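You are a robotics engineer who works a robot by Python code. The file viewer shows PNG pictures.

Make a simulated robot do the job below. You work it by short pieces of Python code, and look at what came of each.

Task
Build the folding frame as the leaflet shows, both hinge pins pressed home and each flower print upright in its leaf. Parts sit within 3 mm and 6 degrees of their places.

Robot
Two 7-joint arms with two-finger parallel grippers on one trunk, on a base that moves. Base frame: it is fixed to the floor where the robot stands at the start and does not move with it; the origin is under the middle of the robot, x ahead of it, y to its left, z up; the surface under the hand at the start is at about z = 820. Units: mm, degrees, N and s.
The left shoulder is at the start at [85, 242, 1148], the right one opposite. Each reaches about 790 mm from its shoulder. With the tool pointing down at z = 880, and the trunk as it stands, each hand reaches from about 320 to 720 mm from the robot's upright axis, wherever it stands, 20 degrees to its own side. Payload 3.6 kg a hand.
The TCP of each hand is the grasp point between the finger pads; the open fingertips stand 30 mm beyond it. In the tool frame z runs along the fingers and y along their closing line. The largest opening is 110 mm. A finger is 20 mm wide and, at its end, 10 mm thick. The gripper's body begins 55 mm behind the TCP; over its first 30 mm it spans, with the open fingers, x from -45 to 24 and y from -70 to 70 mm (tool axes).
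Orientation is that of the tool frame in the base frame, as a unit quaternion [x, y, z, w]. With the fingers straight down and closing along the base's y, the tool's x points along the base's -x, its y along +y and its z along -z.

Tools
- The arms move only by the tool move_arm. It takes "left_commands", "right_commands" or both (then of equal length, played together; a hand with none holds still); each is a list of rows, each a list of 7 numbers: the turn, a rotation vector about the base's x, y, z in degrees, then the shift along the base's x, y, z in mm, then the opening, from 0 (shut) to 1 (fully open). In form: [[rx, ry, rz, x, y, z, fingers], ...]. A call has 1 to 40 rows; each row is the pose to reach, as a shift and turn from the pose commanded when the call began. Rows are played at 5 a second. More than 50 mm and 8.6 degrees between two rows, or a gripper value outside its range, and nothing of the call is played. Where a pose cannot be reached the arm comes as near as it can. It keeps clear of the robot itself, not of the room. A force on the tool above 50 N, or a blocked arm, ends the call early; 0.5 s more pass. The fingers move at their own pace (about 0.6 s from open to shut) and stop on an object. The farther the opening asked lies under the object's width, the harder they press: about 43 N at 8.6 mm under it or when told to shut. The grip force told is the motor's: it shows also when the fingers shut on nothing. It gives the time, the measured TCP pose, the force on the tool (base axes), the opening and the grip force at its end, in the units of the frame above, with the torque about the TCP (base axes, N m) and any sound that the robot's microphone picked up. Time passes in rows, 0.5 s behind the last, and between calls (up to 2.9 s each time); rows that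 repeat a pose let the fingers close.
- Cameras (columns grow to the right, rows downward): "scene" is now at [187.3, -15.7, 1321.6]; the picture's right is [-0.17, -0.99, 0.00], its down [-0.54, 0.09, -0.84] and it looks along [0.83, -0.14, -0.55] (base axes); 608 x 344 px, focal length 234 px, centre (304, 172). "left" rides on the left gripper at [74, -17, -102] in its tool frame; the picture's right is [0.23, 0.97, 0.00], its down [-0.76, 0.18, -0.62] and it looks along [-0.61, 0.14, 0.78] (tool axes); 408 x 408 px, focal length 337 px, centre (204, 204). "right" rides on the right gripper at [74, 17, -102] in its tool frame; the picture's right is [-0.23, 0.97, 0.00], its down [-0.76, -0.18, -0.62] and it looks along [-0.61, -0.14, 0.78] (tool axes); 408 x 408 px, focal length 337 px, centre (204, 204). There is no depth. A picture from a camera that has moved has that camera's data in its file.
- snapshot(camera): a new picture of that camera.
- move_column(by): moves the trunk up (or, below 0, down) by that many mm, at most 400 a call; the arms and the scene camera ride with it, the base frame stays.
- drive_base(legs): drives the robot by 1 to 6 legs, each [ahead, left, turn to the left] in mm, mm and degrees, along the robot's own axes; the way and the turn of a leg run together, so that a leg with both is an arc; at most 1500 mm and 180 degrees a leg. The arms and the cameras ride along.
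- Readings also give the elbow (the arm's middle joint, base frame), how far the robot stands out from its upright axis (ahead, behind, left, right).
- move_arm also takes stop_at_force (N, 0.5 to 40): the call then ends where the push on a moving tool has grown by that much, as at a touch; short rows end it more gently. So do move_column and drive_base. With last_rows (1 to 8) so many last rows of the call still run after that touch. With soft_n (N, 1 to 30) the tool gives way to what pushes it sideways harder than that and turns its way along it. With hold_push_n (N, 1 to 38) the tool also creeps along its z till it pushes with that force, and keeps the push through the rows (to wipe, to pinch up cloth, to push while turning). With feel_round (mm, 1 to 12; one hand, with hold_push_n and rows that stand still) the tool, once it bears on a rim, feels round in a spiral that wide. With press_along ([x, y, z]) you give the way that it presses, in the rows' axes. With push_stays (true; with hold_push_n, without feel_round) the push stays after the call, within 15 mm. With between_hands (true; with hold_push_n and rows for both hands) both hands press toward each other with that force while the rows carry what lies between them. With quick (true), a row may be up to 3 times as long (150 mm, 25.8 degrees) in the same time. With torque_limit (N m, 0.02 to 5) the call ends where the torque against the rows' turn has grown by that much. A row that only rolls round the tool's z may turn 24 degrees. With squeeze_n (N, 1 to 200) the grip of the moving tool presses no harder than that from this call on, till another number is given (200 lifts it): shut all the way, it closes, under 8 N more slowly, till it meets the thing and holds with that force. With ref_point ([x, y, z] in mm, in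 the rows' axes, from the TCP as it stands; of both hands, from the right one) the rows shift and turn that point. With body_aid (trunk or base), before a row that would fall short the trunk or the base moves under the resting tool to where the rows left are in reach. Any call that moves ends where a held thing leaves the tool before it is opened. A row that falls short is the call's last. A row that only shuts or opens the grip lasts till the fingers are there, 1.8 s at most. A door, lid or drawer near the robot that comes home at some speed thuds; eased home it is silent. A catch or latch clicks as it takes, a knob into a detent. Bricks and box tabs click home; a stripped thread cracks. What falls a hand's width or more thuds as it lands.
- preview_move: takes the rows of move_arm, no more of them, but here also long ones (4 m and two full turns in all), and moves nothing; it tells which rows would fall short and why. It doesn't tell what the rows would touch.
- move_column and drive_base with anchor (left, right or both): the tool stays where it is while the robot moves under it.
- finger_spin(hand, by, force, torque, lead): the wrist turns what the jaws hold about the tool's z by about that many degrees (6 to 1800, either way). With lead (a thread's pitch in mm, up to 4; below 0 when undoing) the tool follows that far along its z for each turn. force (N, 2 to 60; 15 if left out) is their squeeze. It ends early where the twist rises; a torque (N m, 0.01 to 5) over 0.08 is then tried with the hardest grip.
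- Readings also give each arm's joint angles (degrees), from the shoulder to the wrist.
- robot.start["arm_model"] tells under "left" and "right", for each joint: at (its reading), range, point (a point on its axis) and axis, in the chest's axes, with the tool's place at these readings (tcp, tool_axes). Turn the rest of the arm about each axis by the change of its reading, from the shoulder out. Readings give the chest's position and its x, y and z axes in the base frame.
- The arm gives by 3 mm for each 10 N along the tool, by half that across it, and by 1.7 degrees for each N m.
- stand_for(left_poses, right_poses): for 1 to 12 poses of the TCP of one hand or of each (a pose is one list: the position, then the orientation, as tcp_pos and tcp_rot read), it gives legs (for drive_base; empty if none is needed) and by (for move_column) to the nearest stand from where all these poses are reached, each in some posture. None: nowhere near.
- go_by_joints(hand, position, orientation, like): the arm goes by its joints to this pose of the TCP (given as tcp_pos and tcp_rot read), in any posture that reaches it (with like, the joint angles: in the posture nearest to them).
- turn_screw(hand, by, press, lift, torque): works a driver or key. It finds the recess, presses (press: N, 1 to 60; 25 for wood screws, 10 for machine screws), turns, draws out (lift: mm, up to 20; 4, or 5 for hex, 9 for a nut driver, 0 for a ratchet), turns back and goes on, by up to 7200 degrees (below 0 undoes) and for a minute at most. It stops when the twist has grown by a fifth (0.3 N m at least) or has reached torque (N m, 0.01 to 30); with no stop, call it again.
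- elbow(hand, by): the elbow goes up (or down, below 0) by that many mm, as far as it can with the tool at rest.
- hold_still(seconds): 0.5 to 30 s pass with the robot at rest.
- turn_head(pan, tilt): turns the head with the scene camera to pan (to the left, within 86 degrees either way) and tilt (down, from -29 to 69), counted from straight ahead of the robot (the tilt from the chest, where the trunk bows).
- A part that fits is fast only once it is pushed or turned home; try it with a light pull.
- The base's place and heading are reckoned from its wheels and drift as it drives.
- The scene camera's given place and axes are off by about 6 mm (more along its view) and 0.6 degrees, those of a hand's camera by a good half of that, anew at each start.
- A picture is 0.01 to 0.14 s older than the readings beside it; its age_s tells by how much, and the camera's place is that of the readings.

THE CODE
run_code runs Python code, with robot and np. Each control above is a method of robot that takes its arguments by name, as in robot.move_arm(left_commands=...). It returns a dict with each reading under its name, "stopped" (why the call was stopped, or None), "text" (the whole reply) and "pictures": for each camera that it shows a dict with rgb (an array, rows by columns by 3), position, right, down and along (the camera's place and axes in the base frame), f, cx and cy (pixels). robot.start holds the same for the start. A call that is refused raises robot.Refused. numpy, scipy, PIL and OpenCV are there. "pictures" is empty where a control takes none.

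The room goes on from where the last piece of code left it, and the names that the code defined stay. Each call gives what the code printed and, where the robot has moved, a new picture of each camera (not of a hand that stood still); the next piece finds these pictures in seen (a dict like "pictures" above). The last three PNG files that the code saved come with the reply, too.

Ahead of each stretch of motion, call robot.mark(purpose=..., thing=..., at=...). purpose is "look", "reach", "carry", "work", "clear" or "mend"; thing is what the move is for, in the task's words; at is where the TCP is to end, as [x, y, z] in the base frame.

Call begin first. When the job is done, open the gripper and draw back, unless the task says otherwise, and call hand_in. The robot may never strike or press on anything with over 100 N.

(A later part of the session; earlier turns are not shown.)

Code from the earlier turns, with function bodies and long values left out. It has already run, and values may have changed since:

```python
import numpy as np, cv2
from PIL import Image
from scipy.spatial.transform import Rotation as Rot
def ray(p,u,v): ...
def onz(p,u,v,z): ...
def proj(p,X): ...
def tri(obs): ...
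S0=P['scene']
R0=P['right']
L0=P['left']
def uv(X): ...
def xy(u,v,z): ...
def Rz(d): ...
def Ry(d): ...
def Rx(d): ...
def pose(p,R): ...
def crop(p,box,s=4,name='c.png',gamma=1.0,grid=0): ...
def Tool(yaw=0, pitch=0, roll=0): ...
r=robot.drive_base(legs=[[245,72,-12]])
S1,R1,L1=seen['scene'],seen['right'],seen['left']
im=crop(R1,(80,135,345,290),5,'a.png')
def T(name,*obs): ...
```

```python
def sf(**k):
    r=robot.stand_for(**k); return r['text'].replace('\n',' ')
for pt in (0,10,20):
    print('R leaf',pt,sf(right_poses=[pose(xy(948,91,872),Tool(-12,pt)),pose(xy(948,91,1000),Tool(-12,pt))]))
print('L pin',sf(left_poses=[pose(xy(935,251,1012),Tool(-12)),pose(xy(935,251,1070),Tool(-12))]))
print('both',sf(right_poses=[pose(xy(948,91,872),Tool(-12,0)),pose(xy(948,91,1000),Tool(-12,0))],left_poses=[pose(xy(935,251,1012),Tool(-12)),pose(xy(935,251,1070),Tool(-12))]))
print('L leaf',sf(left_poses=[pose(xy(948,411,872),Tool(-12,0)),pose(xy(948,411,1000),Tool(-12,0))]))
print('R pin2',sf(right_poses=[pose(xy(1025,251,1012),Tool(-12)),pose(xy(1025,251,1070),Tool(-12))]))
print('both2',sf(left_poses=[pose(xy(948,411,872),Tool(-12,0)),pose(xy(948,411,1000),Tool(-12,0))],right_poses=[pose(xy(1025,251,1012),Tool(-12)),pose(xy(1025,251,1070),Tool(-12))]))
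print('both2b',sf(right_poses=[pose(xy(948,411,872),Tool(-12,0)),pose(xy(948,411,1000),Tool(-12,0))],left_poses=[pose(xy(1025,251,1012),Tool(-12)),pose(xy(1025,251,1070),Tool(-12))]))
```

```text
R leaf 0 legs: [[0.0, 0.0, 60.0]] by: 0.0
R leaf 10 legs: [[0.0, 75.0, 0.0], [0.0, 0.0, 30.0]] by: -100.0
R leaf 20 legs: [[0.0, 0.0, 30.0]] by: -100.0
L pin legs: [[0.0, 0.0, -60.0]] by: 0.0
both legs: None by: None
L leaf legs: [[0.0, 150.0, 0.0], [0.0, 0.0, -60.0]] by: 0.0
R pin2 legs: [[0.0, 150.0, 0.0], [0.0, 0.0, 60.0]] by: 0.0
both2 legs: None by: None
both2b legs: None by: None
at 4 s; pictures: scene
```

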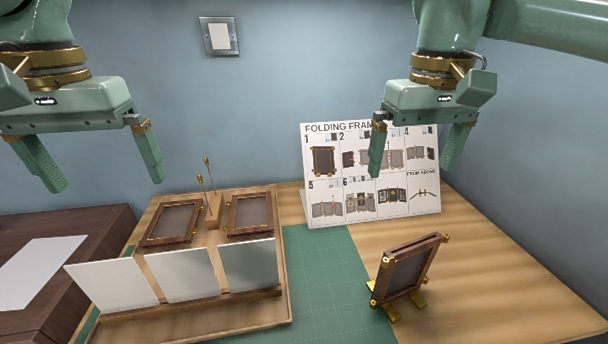

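```python
from scipy.optimize import least_squares
AM=robot.start['arm_model']
state=dict(r if 'left_tcp_pos' in r else {})
state=robot.snapshot(camera='scene'); print(state.keys())
def fk(hand,q,full=False):
    m=AM[hand]; R=np.eye(3); t=np.zeros(3); pts=[]
    for i in range(7):
        p=np.array(m['point'][i]); ax=np.array(m['axis'][i]); ax=ax/np.linalg.norm(ax)
        pts.append(R@p+t)
        Ri=Rot.from_rotvec(ax*np.radians(q[i]-m['at'][i])).as_matrix()
        t=R@(p-Ri@p)+t; R=R@Ri
    P_=R@np.array(m['tcp'])+t; RR=R@np.array(m['tool_axes']).T
    return (P_,RR,np.array(pts)) if full else (P_,RR)
for h in ('left','right'):
    print(h,fk(h,[0]*7,True))
```

```text
dict_keys(['stopped', 'text', 'taken', 'pictures'])
left (array([  19.6,  241.6, -789.8]), array([[-1., -0.,  0.],
       [-0.,  1.,  0.],
       [-0.,  0., -1.]]), array([[  19.3,  173.7,    0.2],
       [  19.3,  241.7,    0.2],
       [  19.4,  241.7,  -93.4],
       [  48.6,  241.7, -311.8],
       [  19.5,  241.7, -403.9],
       [  19.6,  241.7, -599.9],
       [  19.5,  241.6, -654.8]]))
right (array([  19.7, -241.7, -789.7]), array([[-1., -0.,  0.],
       [-0.,  1., -0.],
       [-0., -0., -1.]]), array([[  19.3, -173.7,    0.2],
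       [  19.3, -241.7,    0.2],
       [  19.4, -241.7,  -93.4],
       [  48.6, -241.6, -311.8],
       [  19.5, -241.7, -404. ],
       [  19.7, -241.7, -599.8],
       [  19.7, -241.7, -654.8]]))
at 4 s; pictures: none, as the robot has not moved
```

```python
def chest(base,dz=0):
    x,y,h=base; R=(Rz(h)*Ry(10.45)).as_matrix()
    return np.array([x,y,0])+Rz(h).apply([65,0,1152.4+dz]),R
def ik(hand,p,R,base,q0,w=0.02,dz=0,qpref=None):
    c,CR=chest(base,dz); pl=CR.T@(np.array(p)-c); Rl=CR.T@R.as_matrix()
    lo,hi=np.array(AM[hand]['range']).T; q0=np.clip(q0,lo+1.01,hi-1.01)
    mid=(lo+hi)/2; half=(hi-lo)/2
    def f(q):
        P_,RR=fk(hand,q)
        return np.r_[P_-pl,Rot.from_matrix(RR@Rl.T).as_rotvec()*300,w*(q-q0),0.6*((q-mid)/half)**9]
    s=least_squares(f,q0,bounds=(lo+1,hi-1),max_nfev=40)
    e=f(s.x); el=CR@fk(hand,s.x,True)[2][3]+c
    return s.x,np.linalg.norm(e[:3]),np.degrees(np.linalg.norm(e[3:6])/300),el
from scipy.spatial.transform import Slerp
def simpath(hand,q,wps,n=8,verbose=True):
    # wps: (p,R,base)
    q=np.array(q,float)
    for (p0,Ra,b0),(p1,Rb,b1) in zip(wps[:-1],wps[1:]):
        sl=Slerp([0,1],Rot.concatenate([Ra,Rb])); worst=0
        for t in np.linspace(0,1,n+1)[1:]:
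            q,ep,er,el=ik(hand,np.array(p0)*(1-t)+np.array(p1)*t,sl(t),np.array(b0)*(1-t)+np.array(b1)*t,q)
            worst=max(worst,ep,er)
        if verbose: print(' ',hand,'q',q.round(0),'worst',round(worst,1),'elbow',el.round(0))
    return q
qL=[135.4,38.9,-99.4,94.2,162.4,-125.8,100.2]; qR=[136.5,45.7,-100.3,101.3,-106.4,125.4,-168.2]
def rel(base,p): return np.array([base[0],base[1],0])+Rz(base[2]).apply(p)
bA=(248,48.6,-38); bB=(248,48.6,20)
print('pin')
q=simpath('left',qL,[(rel(bA,[480,197,1171]),Tool(-38),bA),(xy(935,251,1080),Tool(-38),bA),(xy(935,251,1012),Tool(-38),bA),(xy(935,251,1070),Tool(-38),bA),(rel(bA,[520,197,1190]),Tool(-38),bA)])
print('leaf')
q=simpath('right',qR,[(rel(bB,[460,-228,1161]),Tool(20),bB),(xy(935,91,1000),Tool(-12),bB),(xy(935,91,872),Tool(-12),bB),(xy(935,91,1060),Tool(-12),bB)])
qleaf=q
```

```text
pin
  left q [ 118.   53.  -96.   66.  141. -127.   57.] worst 0.0 elbow [ 765.  247. 1209.]
  left q [ 109.   56.  -94.   70.  132. -116.   53.] worst 0.0 elbow [ 767.  257. 1176.]
  left q [ 116.   54.  -94.   66.  140. -126.   57.] worst 0.0 elbow [ 766.  249. 1202.]
  left q [ 134.   33.  -99.   81.  163. -130.   96.] worst 1.4 elbow [ 737.  159. 1298.]
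leaf
  right q [ 119.   46. -115.   69. -105.  101. -160.] worst 0.0 elbow [ 693. -267. 1212.]
  right q [ 104.   45. -114.   67. -103.   84. -153.] worst 0.0 elbow [ 703. -259. 1150.]
  right q [ 127.   44. -119.   66. -103.  108. -165.] worst 0.0 elbow [ 687. -259. 1246.]
at 4 s; pictures: none, as the robot has not moved
```

```python
for bC in [(-20,-200,10),(0,-150,0),(-20,-280,25),(40,-200,20)]:
  print('stand',bC)
  for sg in (1,-1):
    print('roll',sg)
    wps=[(xy(935,91,1060),Tool(-12),bB),(rel(bB,[620,-200,1120]),Tool(10,20,sg*90),bB),(rel(bB,[620,-160,1120]),Tool(25,60,sg*170),bB),(rel(bC,[600,-60,1120]),Tool(bC[2]+15,90,sg*180),bC),([525,-110,915],Tool(31,90,sg*180),bC)]
    simpath('right',qleaf,wps,n=6)
  simpath('left',qL,[(rel(bC,[520,197,1190]),Tool(bC[2]),bC),([606,-225,1175],Tool(16),bC),([606,-225,1010],Tool(16),bC)],n=6)
```

```text
stand (-20, -200, 10)
roll 1
  right q [ 127.   31. -104.   80. -116.  100.  -64.] worst 0.0 elbow [ 697. -191. 1267.]
  right q [ 113.   43.  -93.  112. -160.   81.   42.] worst 0.0 elbow [ 703. -246. 1201.]
  right q [ 157.   -7. -146.  113. -163.   65.  130.] worst 44.6 elbow [ 283. -338. 1392.]
  right q [ 135.  -22. -146.  105. -163.   77.  130.] worst 72.8 elbow [ 324. -251. 1291.]
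roll -1
  right q [ 152.   20. -146.  113. -114.   47. -171.] worst 83.0 elbow [ 631. -165. 1370.]
  right q [ 169.  -22. -146.  135. -160.   60. -171.] worst 194.8 elbow [ 483.   17. 1404.]
  right q [ 169.  -22. -146.  124. -163.   60. -171.] worst 182.3 elbow [ 206. -272. 1404.]
  right q [ 169.  -22. -146.  129. -163.   48. -171.] worst 157.7 elbow [ 206. -272. 1404.]
  left q [ 123.  -22.  -90.   22.  148. -123.   95.] worst 60.1 elbow [ 298.  -45. 1257.]
  left q [ 106.  -22.  -90.   26.  128. -108.   89.] worst 54.4 elbow [ 319.  -41. 1176.]
stand (0, -150, 0)
roll 1
  right q [ 127.   31. -104.   80. -116.  100.  -64.] worst 0.0 elbow [ 697. -191. 1267.]
  right q [ 113.   43.  -93.  112. -160.   81.   42.] worst 0.0 elbow [ 703. -246. 1201.]
  right q [ 157.   -7. -146.  113. -163.   65.  130.] worst 44.6 elbow [ 274. -338. 1392.]
  right q [ 137.  -22. -142.  105. -163.   68.  128.] worst 77.0 elbow [ 324. -258. 1300.]
roll -1
  right q [ 152.   20. -146.  113. -114.   47. -171.] worst 83.0 elbow [ 631. -165. 1370.]
  right q [ 169.  -22. -146.  135. -160.   60. -171.] worst 194.8 elbow [ 483.   17. 1404.]
  right q [ 169.  -22. -146.  124. -163.   60. -171.] worst 181.2 elbow [ 210. -260. 1404.]
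  right q [ 169.  -22. -146.  123. -163.   37. -171.] worst 152.9 elbow [ 210. -260. 1404.]
  left q [ 123.  -22.  -89.   15.  151. -132.  103.] worst 33.0 elbow [ 341.  -52. 1257.]
  left q [ 106.  -22.  -90.   19.  131. -114.   95.] worst 26.7 elbow [ 361.  -52. 1176.]
stand (-20, -280, 25)
roll 1
  right q [ 127.   31. -104.   80. -116.  100.  -64.] worst 0.0 elbow [ 697. -191. 1267.]
  right q [ 113.   43.  -93.  112. -160.   81.   42.] worst 0.0 elbow [ 703. -246. 1201.]
  right q [ 157.   -7. -146.  113. -163.   65.  130.] worst 44.6 elbow [ 308. -335. 1392.]
  right q [ 133.  -22. -146.  110. -163.   96.  128.] worst 89.3 elbow [ 330. -238. 1283.]
roll -1
  right q [ 152.   20. -146.  113. -114.   47. -171.] worst 83.0 elbow [ 631. -165. 1370.]
  right q [ 169.  -22. -146.  135. -160.   60. -171.] worst 194.8 elbow [ 483.   17. 1404.]
  right q [ 169.  -22. -146.  124. -163.   60. -171.] worst 180.4 elbow [ 217. -291. 1404.]
  right q [ 169.  -22. -146.  139. -163.   64. -171.] worst 172.6 elbow [ 217. -291. 1404.]
  left q [ 124.  -22.  -90.   32.  146. -113.   85.] worst 89.8 elbow [ 246.  -48. 1261.]
  left q [ 106.  -22.  -90.   37.  126. -102.   82.] worst 84.8 elbow [ 266.  -39. 1177.]
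stand (40, -200, 20)
roll 1
  right q [ 127.   31. -104.   80. -116.  100.  -64.] worst 0.0 elbow [ 697. -191. 1267.]
  right q [ 113.   43.  -93.  112. -160.   81.   42.] worst 0.0 elbow [ 703. -246. 1201.]
  right q [ 157.   -7. -146.  113. -163.   65.  130.] worst 44.6 elbow [ 362. -283. 1392.]
  right q [ 141.  -22. -146.  125. -163.   94.  137.] worst 74.3 elbow [ 373. -196. 1315.]
roll -1
  right q [ 152.   20. -146.  113. -114.   47. -171.] worst 83.0 elbow [ 631. -165. 1370.]
  right q [ 169.  -22. -146.  135. -160.   60. -171.] worst 194.8 elbow [ 483.   17. 1404.]
  right q [ 169.  -22. -146.  124. -163.   60. -171.] worst 181.5 elbow [ 275. -231. 1404.]
  right q [ 169.  -22. -146.  143. -163.   65. -171.] worst 131.0 elbow [ 275. -231. 1404.]
  left q [ 127.  -22.  -90.   40.  152. -116.   99.] worst 64.5 elbow [ 319.    6. 1274.]
  left q [ 107.  -22.  -90.   46.  129. -105.   98.] worst 59.8 elbow [ 345.   15. 1181.]
at 4 s; pictures: none, as the robot has not moved
```

```python
def axes0(hand):
    m=AM[hand]; R=np.eye(3); out=[]
    for i in range(7):
        ax=np.array(m['axis'][i]); ax/=np.linalg.norm(ax); out.append(R@ax)
        R=R@Rot.from_rotvec(ax*np.radians(-m['at'][i])).as_matrix()
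    return np.round(out)
AX={h:axes0(h) for h in ('left','right')}; print(AX)
def euler3(M,a,b,c):
    # M=R(a,q1)R(b,q2)R(c,q3) for signed unit axes; both branches
    nm=lambda v:'XYZ'[int(np.argmax(abs(v)))]; sg=lambda v:np.sign(v.sum())
    import warnings
    with warnings.catch_warnings():
        warnings.simplefilter('ignore'); e=Rot.from_matrix(M).as_euler(nm(a)+nm(b)+nm(c),degrees=True)
    e=np.atleast_2d(e)
    e2=np.c_[e[:,0]+180,(-e[:,1] if nm(a)==nm(c) else 180-e[:,1]),e[:,2]+180]
    s=np.array([sg(a),sg(b),sg(c)]); w=lambda x:(x+180)%360-180
    return w(e*s),w(e2*s)
PSI=np.radians(np.arange(0,360,4.))
def allik(hand,p,R,base,dz=0):
    c,CR=chest(base,dz); pl=CR.T@(np.array(p)-c); Rl=CR.T@R.as_matrix(); A=AX[hand]
    S=np.array([19.4,241.7 if hand=='left' else -241.7,0.2]); W=pl-190*Rl[:,2]-S; d=np.linalg.norm(W)
    E=np.array([29.2,0,-312.]); F=np.array([-29.1,0,-288.])
    qs=np.arange(2,144.1,0.5); Ws=E+Rot.from_rotvec(np.outer(np.radians(qs),A[3])).apply(F); ds=np.linalg.norm(Ws,axis=1)
    k=np.argmax(ds)
    if d>ds[k] or d<ds[-1]: return None
    q4=np.interp(-d,-ds[k:],qs[k:]); R4=Rot.from_rotvec(np.radians(q4)*A[3]); W0=E+R4.apply(F)
    n=W/d; e1=np.array([0,0,-1.])-n*(-n[2]); e1/=np.linalg.norm(e1)
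    n0=W0/np.linalg.norm(W0); f1=E-n0*(E@n0); f1/=np.linalg.norm(f1)
    B=np.c_[n,e1,np.cross(n,e1)]@np.c_[n0,f1,np.cross(n0,f1)].T
    Ms=Rot.from_rotvec(np.outer(PSI,n)).as_matrix()@B
    Mw=np.transpose(Ms@R4.as_matrix(),(0,2,1))@Rl@np.diag([-1,1,-1.])
    out=[]
    for s in euler3(Ms,*A[:3]):
        for w in euler3(Mw,*A[4:]): out.append(np.c_[s,np.full(len(PSI),q4),w])
    Q=np.vstack(out); el=np.tile((Ms@E+S)@CR.T+c,(4,1))
    lo,hi=np.array(AM[hand]['range']).T
    mg=np.minimum(Q-lo,hi-Q).min(1)
    ok=mg>1
    return Q[ok],mg[ok],el[ok]
def show(hand,p,R,base,dz=0,step=4):
    a=allik(hand,p,R,base,dz)
    if a is None or len(a[0])==0: print('   none'); return
    for q,m,e in list(zip(*a))[::step]: print('  ',q.round(0),'m',round(m),'el',e.round(0))
show('right',[648.3,-272.4,1160.1],Tool(-12.3),(247.8,48.6,-12.4))
print('hold'); show('right',[525,-110,915],Tool(31,90,180),(0,-100,10))
```

```text
{'left': array([[ 0., -1.,  0.],
       [ 1.,  0.,  0.],
       [-0., -0.,  1.],
       [ 0., -1.,  0.],
       [-0., -0.,  1.],
       [-0., -1.,  1.],
       [-0., -0.,  1.]]), 'right': array([[ 0., -1.,  0.],
       [-1.,  0., -0.],
       [ 0.,  0., -1.],
       [ 0., -1., -0.],
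       [ 0., -0., -1.],
       [ 0., -1., -1.],
       [ 0., -0., -1.]])}
   [  82.  -17.   13.  101.  -69. -161.  -56.] m 3 el [ 583. -185. 1082.]
   [ 161.   35. -137.  101.  135.  -82.   42.] m 9 el [ 388. -397. 1372.]
   [ 149.   42. -118.  101.  125.  -91.   50.] m 21 el [ 407. -430. 1326.]
   [ 133.   46.  -96.  101.  116. -102.   57.] m 37 el [ 431. -448. 1276.]
   [ 116.   45.  -74.  101.  108. -114.   62.] m 43 el [ 459. -451. 1223.]
   [ 102.   40.  -53.  101.  100. -127.   65.] m 37 el [ 488. -437. 1174.]
   [  92.   31.  -36.  101.   92. -139.   67.] m 25 el [ 517. -408. 1131.]
   [  85.   21.  -23.  101.   81. -152.   65.] m 12 el [ 542. -366. 1098.]
   [ 82. -17.  13. 101. 111. 161. 124.] m 3 el [ 583. -185. 1082.]
   [ 161.   35. -137.  101.  -45.   82. -138.] m 9 el [ 388. -397. 1372.]
   [ 149.   42. -118.  101.  -55.   91. -130.] m 21 el [ 407. -430. 1326.]
   [ 133.   46.  -96.  101.  -64.  102. -123.] m 37 el [ 431. -448. 1276.]
   [ 116.   45.  -74.  101.  -72.  114. -118.] m 43 el [ 459. -451. 1223.]
   [ 102.   40.  -53.  101.  -80.  127. -115.] m 37 el [ 488. -437. 1174.]
   [  92.   31.  -36.  101.  -88.  139. -113.] m 25 el [ 517. -408. 1131.]
   [  85.   21.  -23.  101.  -99.  152. -115.] m 12 el [ 542. -366. 1098.]
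   [-19. 145.  43. 101. 135. -82.  42.] m 2 el [ 388. -397. 1372.]
   [-31. 138.  62. 101. 125. -91.  50.] m 9 el [ 407. -430. 1326.]
   [ -47.  134.   84.  101.  116. -102.   57.] m 13 el [ 431. -448. 1276.]
   [ -64.  135.  106.  101.  108. -114.   62.] m 2 el [ 459. -451. 1223.]
   [ -27.  139.   57.  101.  -53.   89. -132.] m 8 el [ 401. -423. 1338.]
   [ -42.  134.   78.  101.  -62.  100. -125.] m 13 el [ 424. -445. 1288.]
   [ -59.  134.  101.  101.  -70.  111. -119.] m 7 el [ 451. -452. 1236.]
hold
   [  2.  -1. -14. 120.  19. -23. 160.] m 12 el [ 106. -317.  836.]
   [ -0. -14.  -5. 120.  37. -30. 132.] m 9 el [  85. -253.  846.]
   [ 100.   27. -142.  120.  -37.  -86.  -47.] m 5 el [ 428. -399. 1122.]
   [  88.   37. -127.  120.  -42.  -77.  -58.] m 20 el [ 405. -444. 1077.]
   [  73.   43. -108.  120.  -46.  -67.  -69.] m 24 el [ 371. -475. 1027.]
   [ 55.  44. -86. 120. -48. -57. -80.] m 24 el [ 327. -489.  976.]
   [ 37.  41. -65. 120. -48. -46. -92.] m 24 el [ 279. -485.  929.]
   [  23.   34.  -48.  120.  -43.  -36. -107.] m 24 el [ 229. -463.  889.]
   [  13.   24.  -34.  120.  -32.  -27. -129.] m 24 el [ 181. -426.  858.]
   [   6.   12.  -23.  120.   -9.  -22. -162.] m 10 el [ 139. -376.  840.]
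   [   1.   -7.  -10.  120. -150.   26.  -36.] m 14 el [  94. -285.  840.]
   [  -1.  -20.   -1.  120. -138.   34.  -59.] m 3 el [  79. -221.  856.]
   [  95.   32. -135.  120.  140.   82.  127.] m 12 el [ 418. -423. 1100.]
   [  81.   40. -118.  120.  136.   72.  116.] m 24 el [ 389. -461. 1052.]
   [ 64.  44. -97. 120. 133.  62. 106.] m 24 el [ 350. -484. 1001.]
   [ 46.  43. -76. 120. 132.  51.  94.] m 24 el [ 304. -489.  952.]
   [ 30.  38. -56. 120. 134.  41.  81.] m 24 el [ 254. -476.  908.]
   [ 18.  29. -41. 120. 141.  31.  63.] m 23 el [ 204. -447.  872.]
   [  9.  18. -28. 120. 158.  24.  36.] m 6 el [ 159. -403.  848.]
at 4 s; pictures: none, as the robot has not moved
```

```python
def axes0(hand):
    m=AM[hand]; R=np.eye(3); out=[]
    for i in range(7):
        ax=np.array(m['axis'][i]); ax/=np.linalg.norm(ax); out.append(R@ax)
        R=R@Rot.from_rotvec(ax*np.radians(-m['at'][i])).as_matrix()
    return np.array(out)
print({h:axes0(h)[5].round(3).tolist() for h in AX})
for h in AX: AX[h][5]=axes0(h)[5]*[0,1,1]; AX[h][5]/=np.linalg.norm(AX[h][5])
def wrist3(M,a,b,c):
    # a==c (unit), b skew
    ca=a@b; z=np.einsum('i,nij,j->n',a,M,c)
    cq=(z-ca**2)/(1-ca**2); bad=cq<-1; outs=[]
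    for s in (1,-1):
        q2=s*np.arccos(np.clip(cq,-1,1)); R2=Rot.from_rotvec(np.outer(q2,b)).as_matrix()
        v0=R2@c; v1=M@c
        q1=np.arctan2(np.cross(v0,v1)@a,(v0*v1).sum(1)-(v0@a)*(v1@a))
        R3=np.transpose(Rot.from_rotvec(np.outer(q1,a)).as_matrix()@R2,(0,2,1))@M
        q3=Rot.from_matrix(R3).as_rotvec()@c
        o=np.degrees(np.c_[q1,q2,q3]); o[bad]=999; outs.append(o)
    return outs
def allik(hand,p,R,base,dz=0):
    c,CR=chest(base,dz); pl=CR.T@(np.array(p)-c); Rl=CR.T@R.as_matrix(); A=AX[hand]
    S=np.array([19.4,241.7 if hand=='left' else -241.7,0.2]); W=pl-190*Rl[:,2]-S; d=np.linalg.norm(W)
    E=np.array([29.2,0,-312.]); F=np.array([-29.1,0,-288.])
    qs=np.arange(2,144.1,0.5); Ws=E+Rot.from_rotvec(np.outer(np.radians(qs),A[3])).apply(F); ds=np.linalg.norm(Ws,axis=1)
    k=np.argmax(ds)
    if d>ds[k] or d<ds[-1]: return None
    q4=np.interp(-d,-ds[k:],qs[k:]); R4=Rot.from_rotvec(np.radians(q4)*A[3]); W0=E+R4.apply(F)
    n=W/d; e1=np.array([0,0,-1.])-n*(-n[2]); e1/=np.linalg.norm(e1)
    n0=W0/np.linalg.norm(W0); f1=E-n0*(E@n0); f1/=np.linalg.norm(f1)
    B=np.c_[n,e1,np.cross(n,e1)]@np.c_[n0,f1,np.cross(n0,f1)].T
    Ms=Rot.from_rotvec(np.outer(PSI,n)).as_matrix()@B
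    Mw=np.transpose(Ms@R4.as_matrix(),(0,2,1))@Rl@np.diag([-1,1,-1.])
    out=[]
    for s in euler3(Ms,*A[:3]):
        for w in wrist3(Mw,*A[4:]): out.append(np.c_[s,np.full(len(PSI),q4),w])
    Q=np.vstack(out); el=np.tile((Ms@E+S)@CR.T+c,(4,1))
    lo,hi=np.array(AM[hand]['range']).T
    mg=np.minimum(Q-lo,hi-Q).min(1)
    ok=(mg>1)&(Q[:,1]<110)
    return Q[ok],mg[ok],el[ok]
show('right',[648.3,-272.4,1160.1],Tool(-12.3),(247.8,48.6,-12.4))
print('hold'); show('right',[525,-110,915],Tool(31,90,180),(0,-100,10))
print('hold cam below'); show('right',[525,-110,935],Tool(31,90,0),(0,-100,10))
print('pick A'); show('right',xy(935,91,872),Tool(-12),bB)
print('pick B'); show('right',xy(935,91,872),Tool(-12,0,180),bB)
```

```text
{'left': [-0.0, -0.866, 0.5], 'right': [0.0, -0.866, -0.5]}
   [ 166.   31. -144.  101.  -67.   92. -170.] m 2 el [ 381. -376. 1391.]
   [ 156.   39. -128.  101.  -83.  104. -167.] m 5 el [ 396. -415. 1350.]
   [ 142.   45. -108.  101. -100.  119. -167.] m 5 el [ 418. -441. 1301.]
   [ 156.   39. -128.  101.  163. -104.   79.] m 1 el [ 396. -415. 1350.]
   [ 142.   45. -108.  101.  161. -119.   94.] m 3 el [ 418. -441. 1301.]
hold
   [   1.   -4.  -12.  120. -163.   28.  -35.] m 1 el [  99. -301.  838.]
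   [  -0.  -17.   -3.  120. -149.   37.  -63.] m 6 el [  81. -237.  851.]
   [  97.   30. -138.  120.  111.  101.   99.] m 9 el [ 423. -411. 1111.]
   [  85.   39. -122.  120.  111.   89.   93.] m 24 el [ 397. -453. 1065.]
   [  69.   44. -103.  120.  112.   76.   87.] m 24 el [ 360. -480. 1014.]
   [ 50.  44. -81. 120. 115.  63.  80.] m 24 el [ 316. -489.  964.]
   [ 33.  40. -61. 120. 120.  51.  71.] m 24 el [ 266. -481.  918.]
   [ 20.  32. -44. 120. 129.  39.  58.] m 24 el [ 216. -455.  880.]
   [ 11.  21. -31. 120. 145.  29.  36.] m 19 el [ 170. -415.  853.]
   [  1.  -4. -12. 120.  32. -28. 159.] m 13 el [  99. -301.  838.]
   [ -0. -17.  -3. 120.  50. -37. 136.] m 6 el [  81. -237.  851.]
   [  97.   30. -138.  120.   -7. -101.  -19.] m 9 el [ 423. -411. 1111.]
   [  85.   39. -122.  120.  -17.  -89.  -35.] m 24 el [ 397. -453. 1065.]
   [  69.   44. -103.  120.  -25.  -76.  -50.] m 24 el [ 360. -480. 1014.]
   [ 50.  44. -81. 120. -31. -63. -66.] m 24 el [ 316. -489.  964.]
   [ 33.  40. -61. 120. -34. -51. -82.] m 24 el [ 266. -481.  918.]
   [  20.   32.  -44.  120.  -31.  -39. -102.] m 24 el [ 216. -455.  880.]
   [  11.   21.  -31.  120.  -20.  -29. -129.] m 24 el [ 170. -415.  853.]
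   [   5.    9.  -21.  120.    4.  -25. -165.] m 7 el [ 129. -362.  838.]
hold cam below
   [   1.  -11.   -8.  123. -160.   36.  133.] m 4 el [  94. -266.  843.]
   [ 105.   25. -145.  123.  113.  107.  -79.] m 2 el [ 431. -390. 1149.]
   [  95.   35. -131.  123.  113.   95.  -85.] m 16 el [ 413. -438. 1103.]
   [  80.   43. -113.  123.  114.   83.  -92.] m 21 el [ 383. -472. 1051.]
   [ 61.  45. -91. 123. 116.  71. -99.] m 21 el [ 343. -490.  998.]
   [  43.   43.  -70.  123.  121.   58. -108.] m 21 el [ 297. -490.  946.]
   [  27.   36.  -51.  123.  128.   47. -120.] m 21 el [ 247. -471.  901.]
   [  16.   27.  -37.  123.  140.   37. -137.] m 21 el [ 199. -437.  866.]
   [   9.   15.  -26.  123.  160.   31. -164.] m 4 el [ 155. -388.  844.]
   [  1. -11.  -8. 123.  38. -36. -28.] m 12 el [  94. -266.  843.]
   [ 105.   25. -145.  123.    1. -107.  169.] m 2 el [ 431. -390. 1149.]
   [  95.   35. -131.  123.  -10.  -95.  152.] m 16 el [ 413. -438. 1103.]
   [  80.   43. -113.  123.  -18.  -83.  136.] m 21 el [ 383. -472. 1051.]
   [ 61.  45. -91. 123. -25. -71. 120.] m 21 el [ 343. -490.  998.]
   [ 43.  43. -70. 123. -28. -58. 103.] m 21 el [ 297. -490.  946.]
   [ 27.  36. -51. 123. -28. -47.  85.] m 21 el [ 247. -471.  901.]
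   [ 16.  27. -37. 123. -21. -37.  62.] m 21 el [ 199. -437.  866.]
   [  9.  15. -26. 123.  -5. -31.  32.] m 21 el [ 155. -388.  844.]
   [  4.   2. -16. 123.  18. -30.  -1.] m 21 el [ 119. -330.  836.]
pick A
   [ 58.  13.   8.  67. 117. 155. 132.] m 9 el [ 662. -136.  964.]
   [ 60.   5.  21.  67. 102. 153. 124.] m 11 el [660. -97. 968.]
   [ 64.  -3.  35.  67.  92. 144. 122.] m 20 el [659. -60. 982.]
   [ 69.  -9.  49.  67.  84. 133. 123.] m 14 el [ 660.  -29. 1005.]
   [ 77. -14.  64.  67.  78. 121. 125.] m 9 el [ 664.   -5. 1036.]
   [ 85. -17.  80.  67.  71. 109. 128.] m 6 el [ 669.    9. 1073.]
   [ 94. -17.  96.  67.  64.  96. 132.] m 6 el [ 675.   13. 1111.]
   [102. -15. 112.  67.  55.  85. 137.] m 8 el [ 682.    6. 1149.]
   [110. -11. 127.  67.  45.  74. 144.] m 12 el [ 689.  -11. 1184.]
   [116.  -5. 141.  67.  32.  64. 153.] m 6 el [ 696.  -38. 1212.]
   [ 114.   40. -135.   67.  -84.   73. -152.] m 12 el [ 708. -239. 1187.]
   [ 104.   45. -115.   67. -102.   84. -153.] m 19 el [ 704. -258. 1153.]
   [  92.   47.  -93.   67. -120.   95. -157.] m 15 el [ 698. -267. 1115.]
   [  80.   46.  -71.   67. -139.  108. -163.] m 9 el [ 692. -266. 1076.]
   [ 60.  30. -20.  67. 162. 141. 162.] m 2 el [ 672. -209.  989.]
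   [ 57.  21.  -5.  67. 138. 150. 146.] m 14 el [ 667. -174.  971.]
   [  58.   13.    8.   67.   69. -155.   85.] m 9 el [ 662. -136.  964.]
   [  60.    5.   21.   67.   50. -153.   72.] m 11 el [660. -97. 968.]
   [  64.   -3.   35.   67.   26. -144.   56.] m 20 el [659. -60. 982.]
   [  69.   -9.   49.   67.    3. -133.   41.] m 14 el [ 660.  -29. 1005.]
   [  77.  -14.   64.   67.  -19. -121.   28.] m 9 el [ 664.   -5. 1036.]
   [  85.  -17.   80.   67.  -39. -109.   18.] m 6 el [ 669.    9. 1073.]
   [ 94. -17.  96.  67. -58. -96.  10.] m 6 el [ 675.   13. 1111.]
   [102. -15. 112.  67. -76. -85.   6.] m 8 el [ 682.    6. 1149.]
   [110. -11. 127.  67. -94. -74.   5.] m 12 el [ 689.  -11. 1184.]
   [ 116.   -5.  141.   67. -114.  -64.    8.] m 6 el [ 696.  -38. 1212.]
   [ 114.   40. -135.   67.  136.  -73.   68.] m 12 el [ 708. -239. 1187.]
   [ 104.   45. -115.   67.  126.  -84.   75.] m 32 el [ 704. -258. 1153.]
   [ 92.  47. -93.  67. 117. -95.  81.] m 47 el [ 698. -267. 1115.]
   [  80.   46.  -71.   67.  110. -108.   85.] m 54 el [ 692. -266. 1076.]
   [  70.   42.  -50.   67.  103. -120.   88.] m 44 el [ 684. -253. 1040.]
   [  63.   35.  -32.   67.   96. -132.   91.] m 32 el [ 677. -231. 1008.]
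   [  59.   28.  -16.   67.   89. -143.   91.] m 21 el [ 671. -201.  984.]
   [  57.   19.   -2.   67.   80. -152.   89.] m 12 el [ 665. -165.  969.]
pick B
   [ 58.  13.   8.  67. 117. 155. -48.] m 9 el [ 662. -136.  964.]
   [ 60.   5.  21.  67. 102. 153. -56.] m 11 el [660. -97. 968.]
   [ 64.  -3.  35.  67.  92. 144. -58.] m 20 el [659. -60. 982.]
   [ 69.  -9.  49.  67.  84. 133. -57.] m 14 el [ 660.  -29. 1005.]
   [ 77. -14.  64.  67.  78. 121. -55.] m 9 el [ 664.   -5. 1036.]
   [ 85. -17.  80.  67.  71. 109. -52.] m 6 el [ 669.    9. 1073.]
   [ 94. -17.  96.  67.  64.  96. -48.] m 6 el [ 675.   13. 1111.]
   [102. -15. 112.  67.  55.  85. -43.] m 8 el [ 682.    6. 1149.]
   [110. -11. 127.  67.  45.  74. -36.] m 12 el [ 689.  -11. 1184.]
   [116.  -5. 141.  67.  32.  64. -27.] m 6 el [ 696.  -38. 1212.]
   [ 114.   40. -135.   67.  -84.   73.   28.] m 12 el [ 708. -239. 1187.]
   [ 104.   45. -115.   67. -102.   84.   27.] m 32 el [ 704. -258. 1153.]
   [  92.   47.  -93.   67. -120.   95.   23.] m 44 el [ 698. -267. 1115.]
   [  80.   46.  -71.   67. -139.  108.   17.] m 25 el [ 692. -266. 1076.]
   [  70.   42.  -50.   67. -159.  120.    7.] m 5 el [ 684. -253. 1040.]
   [ 58.  23.  -9.  67. 144. 148. -30.] m 16 el [ 668. -183.  975.]
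   [ 57.  15.   5.  67. 122. 155. -45.] m 9 el [ 663. -146.  965.]
   [  59.    7.   18.   67.   55. -154. -104.] m 10 el [ 660. -107.  966.]
   [  63.   -1.   31.   67.   32. -147. -119.] m 17 el [659. -69. 977.]
   [  68.   -8.   45.   67.    8. -136. -135.] m 15 el [660. -36. 999.]
   [  75.  -13.   60.   67.  -14. -124. -149.] m 10 el [ 663.  -10. 1028.]
   [  83.  -16.   76.   67.  -34. -112. -160.] m 7 el [ 667.    7. 1063.]
   [  92.  -17.   92.   67.  -53.  -99. -168.] m 4 el [ 673.   13. 1102.]
   [ 117.   37. -144.   67.  143.  -68. -116.] m 3 el [ 709. -226. 1201.]
   [ 109.   43. -126.   67.  131.  -78. -108.] m 21 el [ 706. -250. 1170.]
   [  99.   47. -104.   67.  121.  -89. -102.] m 43 el [ 701. -264. 1134.]
   [  86.   47.  -82.   67.  113. -101.  -97.] m 51 el [ 695. -268. 1095.]
   [  75.   44.  -60.   67.  106. -114.  -93.] m 50 el [ 688. -261. 1057.]
   [  66.   39.  -41.   67.  100. -126.  -90.] m 38 el [ 681. -243. 1023.]
   [  60.   32.  -24.   67.   93. -138.  -89.] m 26 el [ 674. -217.  995.]
   [  58.   23.   -9.   67.   85. -148.  -89.] m 16 el [ 668. -183.  975.]
   [  57.   15.    5.   67.   73. -155.  -93.] m 9 el [ 663. -146.  965.]
at 4 s; pictures: none, as the robot has not moved
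```

```python
def best(hand,p,R,base,branch=None,dz=0,q3=(-125,-50)):
    a=allik(hand,p,R,base,dz)
    if a is None or len(a[0])==0: return -1,None,None
    Q,m,el=a; ok=(Q[:,2]>q3[0])&(Q[:,2]<q3[1])
    if branch: ok&=np.sign(Q[:,5])==branch
    if not ok.any(): return -1,None,None
    i=np.argmax(np.where(ok,m,-9)); return m[i],Q[i],el[i]
res=[]
for h in range(-40,31,10):
  for x in range(-40,161,40):
    for y in range(-350,51,50):
        b=(x,y,h)
        m1,q1,_=best('right',[525,-110,925],Tool(31,90,180),b,-1)
        if m1<10: continue
        m2,q2,_=best('left',[606,-225,1170],Tool(5),b,-1)
        m3,q3,_=best('left',[606,-225,1010],Tool(5),b,-1)
        res.append((min(m1,m2,m3),b,q1,q2,q3))
res.sort(key=lambda t:-t[0])
for t in res[:14]: print(round(t[0]),t[1],*[q.round(0) for q in t[2:]])
```

```text
18 (0, 50, -40) [ 67.   4. -88.  77. -91. -10. -26.] [ 119.    6.  -80.   24.  146. -146.  123.] [ 100.   19.  -78.   53.  126. -124.  122.]
17 (-40, -150, -20) [ 64.  -3. -89.  78. -35. -36. -71.] [ 119.    5.  -79.   30.  147. -147.  110.] [ 100.   17.  -77.   55.  126. -125.  107.]
15 (0, -100, -20) [ 62.   9. -89.  94. -32. -40. -76.] [ 118.    2.  -75.   36.  149. -148.  122.] [ 103.   12.  -84.   59.  129. -120.  113.]
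15 (80, 50, -30) [  78.   26. -108.  108.  -48.  -40.  -46.] [ 119.   -6.  -76.   33.  149. -146.  135.] [ 106.    4.  -90.   57.  132. -115.  126.]
15 (0, -300, 0) [ 60.  -4. -89.  83. -23. -65. -71.] [ 118.    1.  -74.   37.  149. -149.  104.] [ 103.   11.  -83.   59.  129. -120.   95.]
15 (-40, -250, -10) [ 64.  -8. -90.  73. -29. -49. -69.] [ 119.    3.  -78.   28.  147. -147.  101.] [ 100.   15.  -77.   55.  126. -125.   98.]
15 (40, -50, -20) [  75.   19. -106.  106.  -31.  -54.  -55.] [ 117.   -5.  -72.   35.  148. -149.  129.] [ 106.    5.  -90.   58.  132. -115.  116.]
14 (-40, 0, -40) [ 68.  -9. -90.  63. -99. -12. -16.] [ 119.   15.  -80.   31.  147. -148.  122.] [  99.   26.  -74.   56.  125. -127.  118.]
13 (0, -200, -10) [ 62.   3. -91.  91. -26. -56. -72.] [ 117.    3.  -75.   42.  151. -149.  117.] [ 101.   12.  -79.   62.  128. -124.  108.]
13 (40, -350, 10) [ 60.  -2. -90.  88. -18. -82. -66.] [ 117.   -3.  -72.   43.  151. -151.  105.] [ 106.    7.  -89.   63.  132. -115.   89.]
13 (40, 0, -30) [ 64.  16. -90.  99. -40. -27. -72.] [ 117.    4.  -75.   42.  151. -149.  136.] [ 101.   13.  -80.   63.  128. -123.  127.]
13 (-40, -100, -30) [ 65.  -8. -89.  71. -46. -24. -67.] [ 117.   18.  -78.   44.  151. -151.  125.] [ 100.   27.  -78.   64.  128. -125.  115.]
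12 (40, -200, 0) [  72.   14. -105.  108.  -13.  -84.  -55.] [ 120.  -11.  -76.   35.  150. -144.  111.] [ 107.   -1.  -92.   58.  134. -113.  101.]
12 (0, -50, -30) [ 63.   4. -88.  87. -39. -26. -74.] [ 118.   12.  -78.   46.  152. -148.  131.] [  99.   21.  -77.   65.  128. -126.  123.]
at 4 s; pictures: none, as the robot has not moved
```

```python
res=[]
for dz in (0,100):
 for h in range(-10,51,15):
  for x in range(20,221,50):
    for y in range(-550,-149,50):
        b=(x,y,h)
        if uv(np.array([x,y,0]))[0]>255: continue
        m1,q1,_=best('left',[525,-110,925],Tool(31,90,180),b,None,dz)
        if m1<12 or q1[3]<35: continue
        m2,q2,_=best('right',[606,-225,1170],Tool(h),b,-1,dz)
        if m2<10 or q2[3]<35: continue
        m3,q3,_=best('right',[606,-225,1010],Tool(h),b,-1,dz)
        res.append((min(m1,m2,m3),b+(dz,),q1,q2,q3))
res.sort(key=lambda t:-t[0])
for t in res[:8]+[t for t in res if t[1][3]==0][:8]: print(round(t[0]),t[1],*[q.round(0) for q in t[2:]])
```

```text
30 (20, -500, 35, 100) [ 58.  11. -89.  70. 111.  74.  92.] [ 108.    7.  -79.   43.  133. -130.   83.] [  96.   10.  -91.   49.  120. -104.   71.]
28 (70, -500, 35, 100) [ 55.  19. -90.  83. 107.  80.  87.] [ 104.   11.  -74.   60.  136. -136.  100.] [  95.   14.  -91.   64.  119. -104.   84.]
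28 (20, -350, 20, 100) [ 53.  12. -92.  83.  99. 108.  70.] [ 104.   11.  -73.   62.  136. -136.  101.] [  95.   14.  -91.   66.  119. -104.   84.]
27 (20, -450, 35, 100) [ 56.   6. -89.  70. 108.  80.  86.] [ 105.   19.  -75.   62.  137. -135.   93.] [  93.   22.  -87.   66.  118. -106.   78.]
27 (70, -400, 20, 100) [ 45.  25. -86.  97.  94. 105.  69.] [ 105.    5.  -75.   64.  137. -134.  109.] [  95.    8.  -90.   68.  118. -105.   93.]
27 (20, -250, 5, 100) [ 44.  12. -83.  87.  82. 127.  54.] [ 108.    4.  -80.   56.  137. -130.  100.] [  95.    6.  -90.   60.  119. -105.   88.]
26 (20, -200, 5, 100) [ 49.   4. -90.  80.  82. 136.  51.] [ 104.   12.  -73.   66.  138. -137.  105.] [  95.   15.  -90.   69.  119. -105.   88.]
25 (70, -550, 50, 100) [ 59.   3. -91.  61. 110.  59. 102.] [ 105.   29.  -77.   71.  139. -135.   93.] [  88.   30.  -78.   74.  115. -113.   80.]
15 (120, -550, 35, 0) [ 34.  28. -51. 109. 119.  60.  60.] [ 119.   -7.  -75.   35.  149. -147.  103.] [ 106.    3.  -89.   58.  132. -115.   93.]
14 (20, -250, 5, 0) [ 41.  13. -70. 105.  78. 125.  34.] [ 117.   -4.  -72.   39.  149. -150.  107.] [ 106.    6.  -90.   60.  132. -115.   93.]
13 (20, -550, 50, 0) [ 71.  -1. -90.  65. 127.  59.  89.] [ 118.   20.  -79.   42.  151. -150.   85.] [  98.   29.  -74.   62.  126. -128.   78.]
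12 (70, -500, 35, 0) [ 47.  21. -67. 101. 115.  73.  62.] [ 117.    5.  -74.   45.  152. -150.  104.] [ 100.   13.  -79.   64.  128. -124.   94.]
12 (20, -350, 20, 0) [ 63.  16. -91. 101. 102. 121.  53.] [ 117.    6.  -74.   47.  152. -150.  105.] [  98.   13.  -75.   66.  127. -128.   97.]
11 (120, -450, 20, 0) [ 21.  31. -50. 124.  99.  85.  50.] [ 117.   -9.  -71.   47.  153. -149.  120.] [ 107.   -1.  -91.   66.  133. -113.  104.]
11 (20, -450, 35, 0) [ 66.  12. -89.  89. 118.  89.  70.] [ 116.   13.  -74.   47.  153. -153.  100.] [  99.   21.  -77.   66.  128. -126.   89.]
11 (70, -300, 5, 0) [ 19.  15. -52. 119.  77. 102.  37.] [ 116.   -7.  -68.   49.  153. -153.  122.] [ 108.    2.  -91.   67.  134. -112.  102.]
at 4 s; pictures: none, as the robot has not moved
```

```python
from scipy.ndimage import gaussian_filter1d
ST=dict(r) if 'left_tcp_pos' in r else {}
ST.update({'left_tcp_pos':[761.0,137.8,1171.4],'left_tcp_rot':[0.108,0.994,0,-0.001],'right_tcp_pos':[648.3,-272.4,1160.1],'right_tcp_rot':[0.107,0.994,0,0],'robot x, y, heading':[247.8,48.6,-12.4]})
OPEN={'left':1.0,'right':1.0}; LOG=[]
def upd(r,quiet=False):
    ST.update({k:v for k,v in r.items() if k not in('pictures',)}); LOG.append(dict(ST))
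    if not quiet: print(r['text'])
    return r
def cur(h): return np.array(ST[h+'_tcp_pos'],float),Rot.from_quat(ST[h+'_tcp_rot'])
def plan(h,wps,mm=42,deg=7.5,sm=0.7,start=None,n=None):
    p0,R0_=start or cur(h); W=[(p0,R0_,OPEN[h])]
    for w in wps: W.append((np.array(w[0],float),w[1] if w[1] is not None else W[-1][1],w[2] if len(w)>2 and w[2] is not None else W[-1][2],*w[3:]))
    ts=[0]
    for a,b in zip(W[:-1],W[1:]):
        m=b[3] if len(b)>3 else mm
        ts.append(ts[-1]+max(np.linalg.norm(b[0]-a[0])/m,np.degrees((b[1]*a[1].inv()).magnitude())/deg,0.3))
    ts=np.array(ts); pad=2*sm; t=np.arange(-pad,ts[-1]+pad+1e-9,0.02); tc=np.clip(t,0,ts[-1])
    Pp=np.stack([np.interp(tc,ts,[w[0][i] for w in W]) for i in range(3)],1); G=np.interp(tc,ts,[w[2] for w in W])
    Q=Slerp(ts,Rot.concatenate([w[1] for w in W]))(tc).as_quat()
    for i in range(1,len(Q)):
        if Q[i]@Q[i-1]<0: Q[i]*=-1
    if sm>0:
        Pp=gaussian_filter1d(Pp,sm/0.02,axis=0,mode='nearest'); Q=gaussian_filter1d(Q,sm/0.02,axis=0,mode='nearest')
    N=n or int(np.ceil(t[-1]-t[0]-1e-6)); N=max(N,1); idx=np.linspace(0,len(t)-1,N+1).round().astype(int)[1:]
    rows=[list(np.r_[np.degrees((Rot.from_quat(Q[i])*R0_.inv()).as_rotvec()),Pp[i]-p0,G[i]]) for i in idx]
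    rows[-1]=list(np.r_[np.degrees((W[-1][1]*R0_.inv()).as_rotvec()),W[-1][0]-p0,W[-1][2]])
    return [[float(x) for x in r_] for r_ in rows]
def rows2(left=None,right=None,**k):
    d={h:plan(h,w,**k) for h,w in (('left',left),('right',right)) if w}
    n=max(len(v) for v in d.values())
    return {h+'_commands':(v if len(v)==n else plan(h,left if h=='left' else right,n=n,**k)) for h,v in d.items()}
def brief(r):
    print('t',r.get('t'),'stopped',r['stopped'])
    for h in ('left','right'):
        if h+'_tcp_pos' in r:
            print(' ',h,np.array(r[h+'_tcp_pos']),np.round(r[h+'_tcp_rot'],4).tolist(),'F',np.array(r[h+'_force']),'T',r[h+'_wrist_torque'],'w',r[h+'_gripper_width'],'g',r[h+'_grasp_force'],'q',np.round(r[h+'_joint angles']).astype(int).tolist())
    known=('t:','left_','right_','trunk travel','robot x','stands out','chest','head pan')
    for l in r['text'].split('\n'):
        if not l.startswith(known): print('  >>',l)
def play(cmd,**opt):
    r=robot.move_arm(**cmd,**opt); upd(r,True); brief(r)
    for h in ('left','right'):
        if h+'_commands' in cmd: OPEN[h]=cmd[h+'_commands'][-1][6]
    return r
def go(left=None,right=None,opt={},**k): return play(rows2(left,right,**k),**opt)
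def pv(left=None,right=None,**k):
    c=rows2(left,right,**k); print({a:len(b) for a,b in c.items()},robot.preview_move(**c)['text'])
for h in (-35,-42,-50):
    b=(247.8,48.6,h); print(h,[ (round(m),q.round(0).tolist()) for m,q,e in [best('left',xy(935,91,z),Tool(-12),b,-1) for z in (1080,865)] if q is not None])
for h in (20,28,35):
    b=(247.8,48.6,h); print(h,[ (round(m),q.round(0).tolist()) for m,q,e in [best('right',xy(935,251,z),Tool(h-15),b,1) for z in (1080,1010)] if q is not None])
for b in [(20,-450,35),(50,-400,25),(20,-350,20)]:
  for yw in (0,-15):
    print(b,yw,[ (round(m),q.round(0).tolist()) for m,q,e in [best('right',[606,-225,z],Tool(yw),b,1) for z in (1170,1010)]+[best('left',[525,-110,915],Tool(31,90,180),b,-1)] if q is not None])
T('leaflet TL',(S1,300,123),(S0,324,100));
```

```text
-35 [(30, [109.0, 23.0, -80.0, 43.0, 134.0, -132.0, 92.0]), (44, [79.0, 21.0, -58.0, 46.0, 97.0, -113.0, 79.0])]
-42 [(27, [108.0, 38.0, -78.0, 58.0, 137.0, -136.0, 101.0]), (56, [82.0, 39.0, -72.0, 61.0, 108.0, -106.0, 84.0])]
-50 [(23, [110.0, 54.0, -82.0, 70.0, 141.0, -136.0, 106.0]), (55, [76.0, 54.0, -67.0, 73.0, 109.0, -107.0, 88.0])]
20 [(6, [100.0, 14.0, -67.0, 31.0, -154.0, 125.0, 166.0])]
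28 [(12, [106.0, 32.0, -74.0, 48.0, -152.0, 138.0, 158.0]), (7, [96.0, 34.0, -67.0, 54.0, -153.0, 131.0, 165.0])]
35 [(15, [107.0, 47.0, -76.0, 61.0, -149.0, 139.0, 156.0]), (11, [93.0, 48.0, -66.0, 66.0, -151.0, 133.0, 161.0])]
(20, -450, 35) 0 [(17, [134.0, 10.0, -122.0, 47.0, -89.0, 118.0, -155.0]), (37, [114.0, 21.0, -106.0, 66.0, -106.0, 103.0, -135.0]), (34, [65.0, 11.0, -89.0, 88.0, -11.0, -88.0, -57.0])]
(20, -450, 35) -15 [(31, [132.0, 12.0, -115.0, 47.0, -99.0, 122.0, -141.0]), (45, [110.0, 22.0, -98.0, 66.0, -115.0, 109.0, -121.0]), (34, [65.0, 11.0, -89.0, 88.0, -11.0, -88.0, -57.0])]
(50, -400, 25) 0 [(19, [135.0, 6.0, -116.0, 54.0, -90.0, 117.0, -153.0]), (38, [111.0, 15.0, -99.0, 71.0, -112.0, 107.0, -134.0]), (40, [43.0, 18.0, -69.0, 104.0, -24.0, -93.0, -71.0])]
(50, -400, 25) -15 [(31, [127.0, 8.0, -97.0, 54.0, -114.0, 129.0, -140.0]), (38, [107.0, 15.0, -91.0, 71.0, -122.0, 114.0, -122.0]), (40, [43.0, 18.0, -69.0, 104.0, -24.0, -93.0, -71.0])]
(20, -350, 20) 0 [(9, [133.0, 4.0, -117.0, 47.0, -91.0, 119.0, -163.0]), (31, [119.0, 11.0, -114.0, 66.0, -93.0, 96.0, -141.0]), (39, [63.0, 16.0, -92.0, 99.0, 3.0, -120.0, -44.0])]
(20, -350, 20) -15 [(24, [133.0, 4.0, -117.0, 47.0, -91.0, 119.0, -148.0]), (37, [107.0, 14.0, -91.0, 66.0, -122.0, 114.0, -131.0]), (39, [63.0, 16.0, -92.0, 99.0, 3.0, -120.0, -44.0])]
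leaflet TL xyz [1005.6 -227.3 1079.7] uv [1030.9  -11.5 1079.7] [0.8, 0.8]
at 4 s; pictures: none, as the robot has not moved
```

```python
PICS={'S0':(S0,'scene',0),'R0':(R0,'right',0),'L0':(L0,'left',0),'S1':(S1,'scene',1),'R1':(R1,'right',1),'L1':(L1,'left',1)}
robot.mark(purpose="reach",thing="left leaf",at=xy(935,91,865).round().tolist())
r=upd(robot.drive_base(legs=[[0,0,-30]]))
pv(left=[(xy(925,91,1040),Tool(-12),0.45),(xy(935,91,865),None,None)])
```

```text
t: 5.8
left_tcp_pos: [736.1, -133.6, 1171.3]
left_tcp_rot: [0.364, 0.931, 0.0, -0.001]
left_force: [0.4, 0.2, -0.4]
left_wrist_torque: [0.0, -0.03, 0.01]
left_gripper_width: 110.3
left_grasp_force: 0.1
left_joint angles: [135.5, 38.9, -99.4, 94.2, 162.5, -125.8, 100.2]
left_elbow: [752.6, 146.1, 1292.2]
right_tcp_pos: [432.2, -429.8, 1160.6]
right_tcp_rot: [0.364, 0.931, 0.0, -0.001]
right_force: [0.8, -0.6, 0.3]
right_wrist_torque: [-0.03, 0.01, 0.0]
right_gripper_width: 110.2
right_grasp_force: 0.1
right_joint angles: [136.5, 45.8, -100.3, 101.3, -106.4, 125.4, -168.2]
right_elbow: [153.0, -469.4, 1285.3]
trunk travel left (down, up): [-265.0, 498.0]
robot x, y, heading: [250.0, 45.8, -42.7]
stands out: [536.0, 295.0, 486.0, 515.0]
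chest position: [298.2, 3.0, 1151.5]
chest axes: [[0.722, -0.6678, -0.1813], [0.679, 0.7342, -0.0003], [0.1333, -0.1229, 0.9834]]
head pan, tilt: [-9.6, 33.1]
{'left_commands': 13} every row is in reach
at 6 s; pictures: scene, right, left
```

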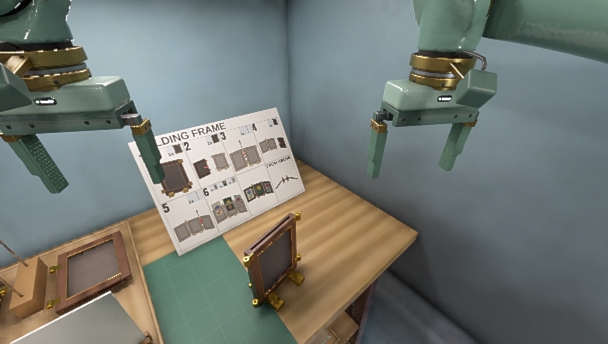

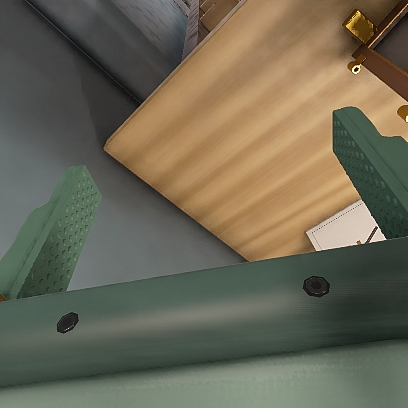

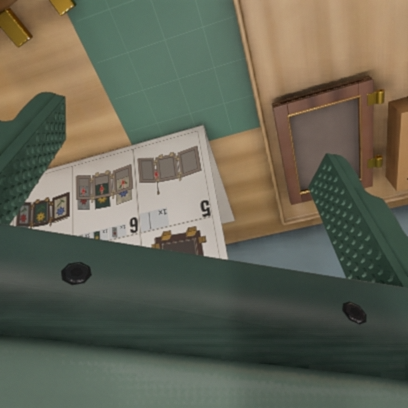

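```python
S2,R2,L2=seen['scene'],seen['right'],seen['left']
PICS.update(S2=(S2,'scene',2),R2=(R2,'right',2),L2=(L2,'left',2))
crop(S2,(120,100,315,265),7,'a.png',1,10)
crop(L2,(260,60,408,230),7,'b.png',0.8,10)
crop(S2,(0,220,150,344),8,'c.png',0.8,10);
```

```text
at 6 s; pictures: a.png, b.png, c.png
```

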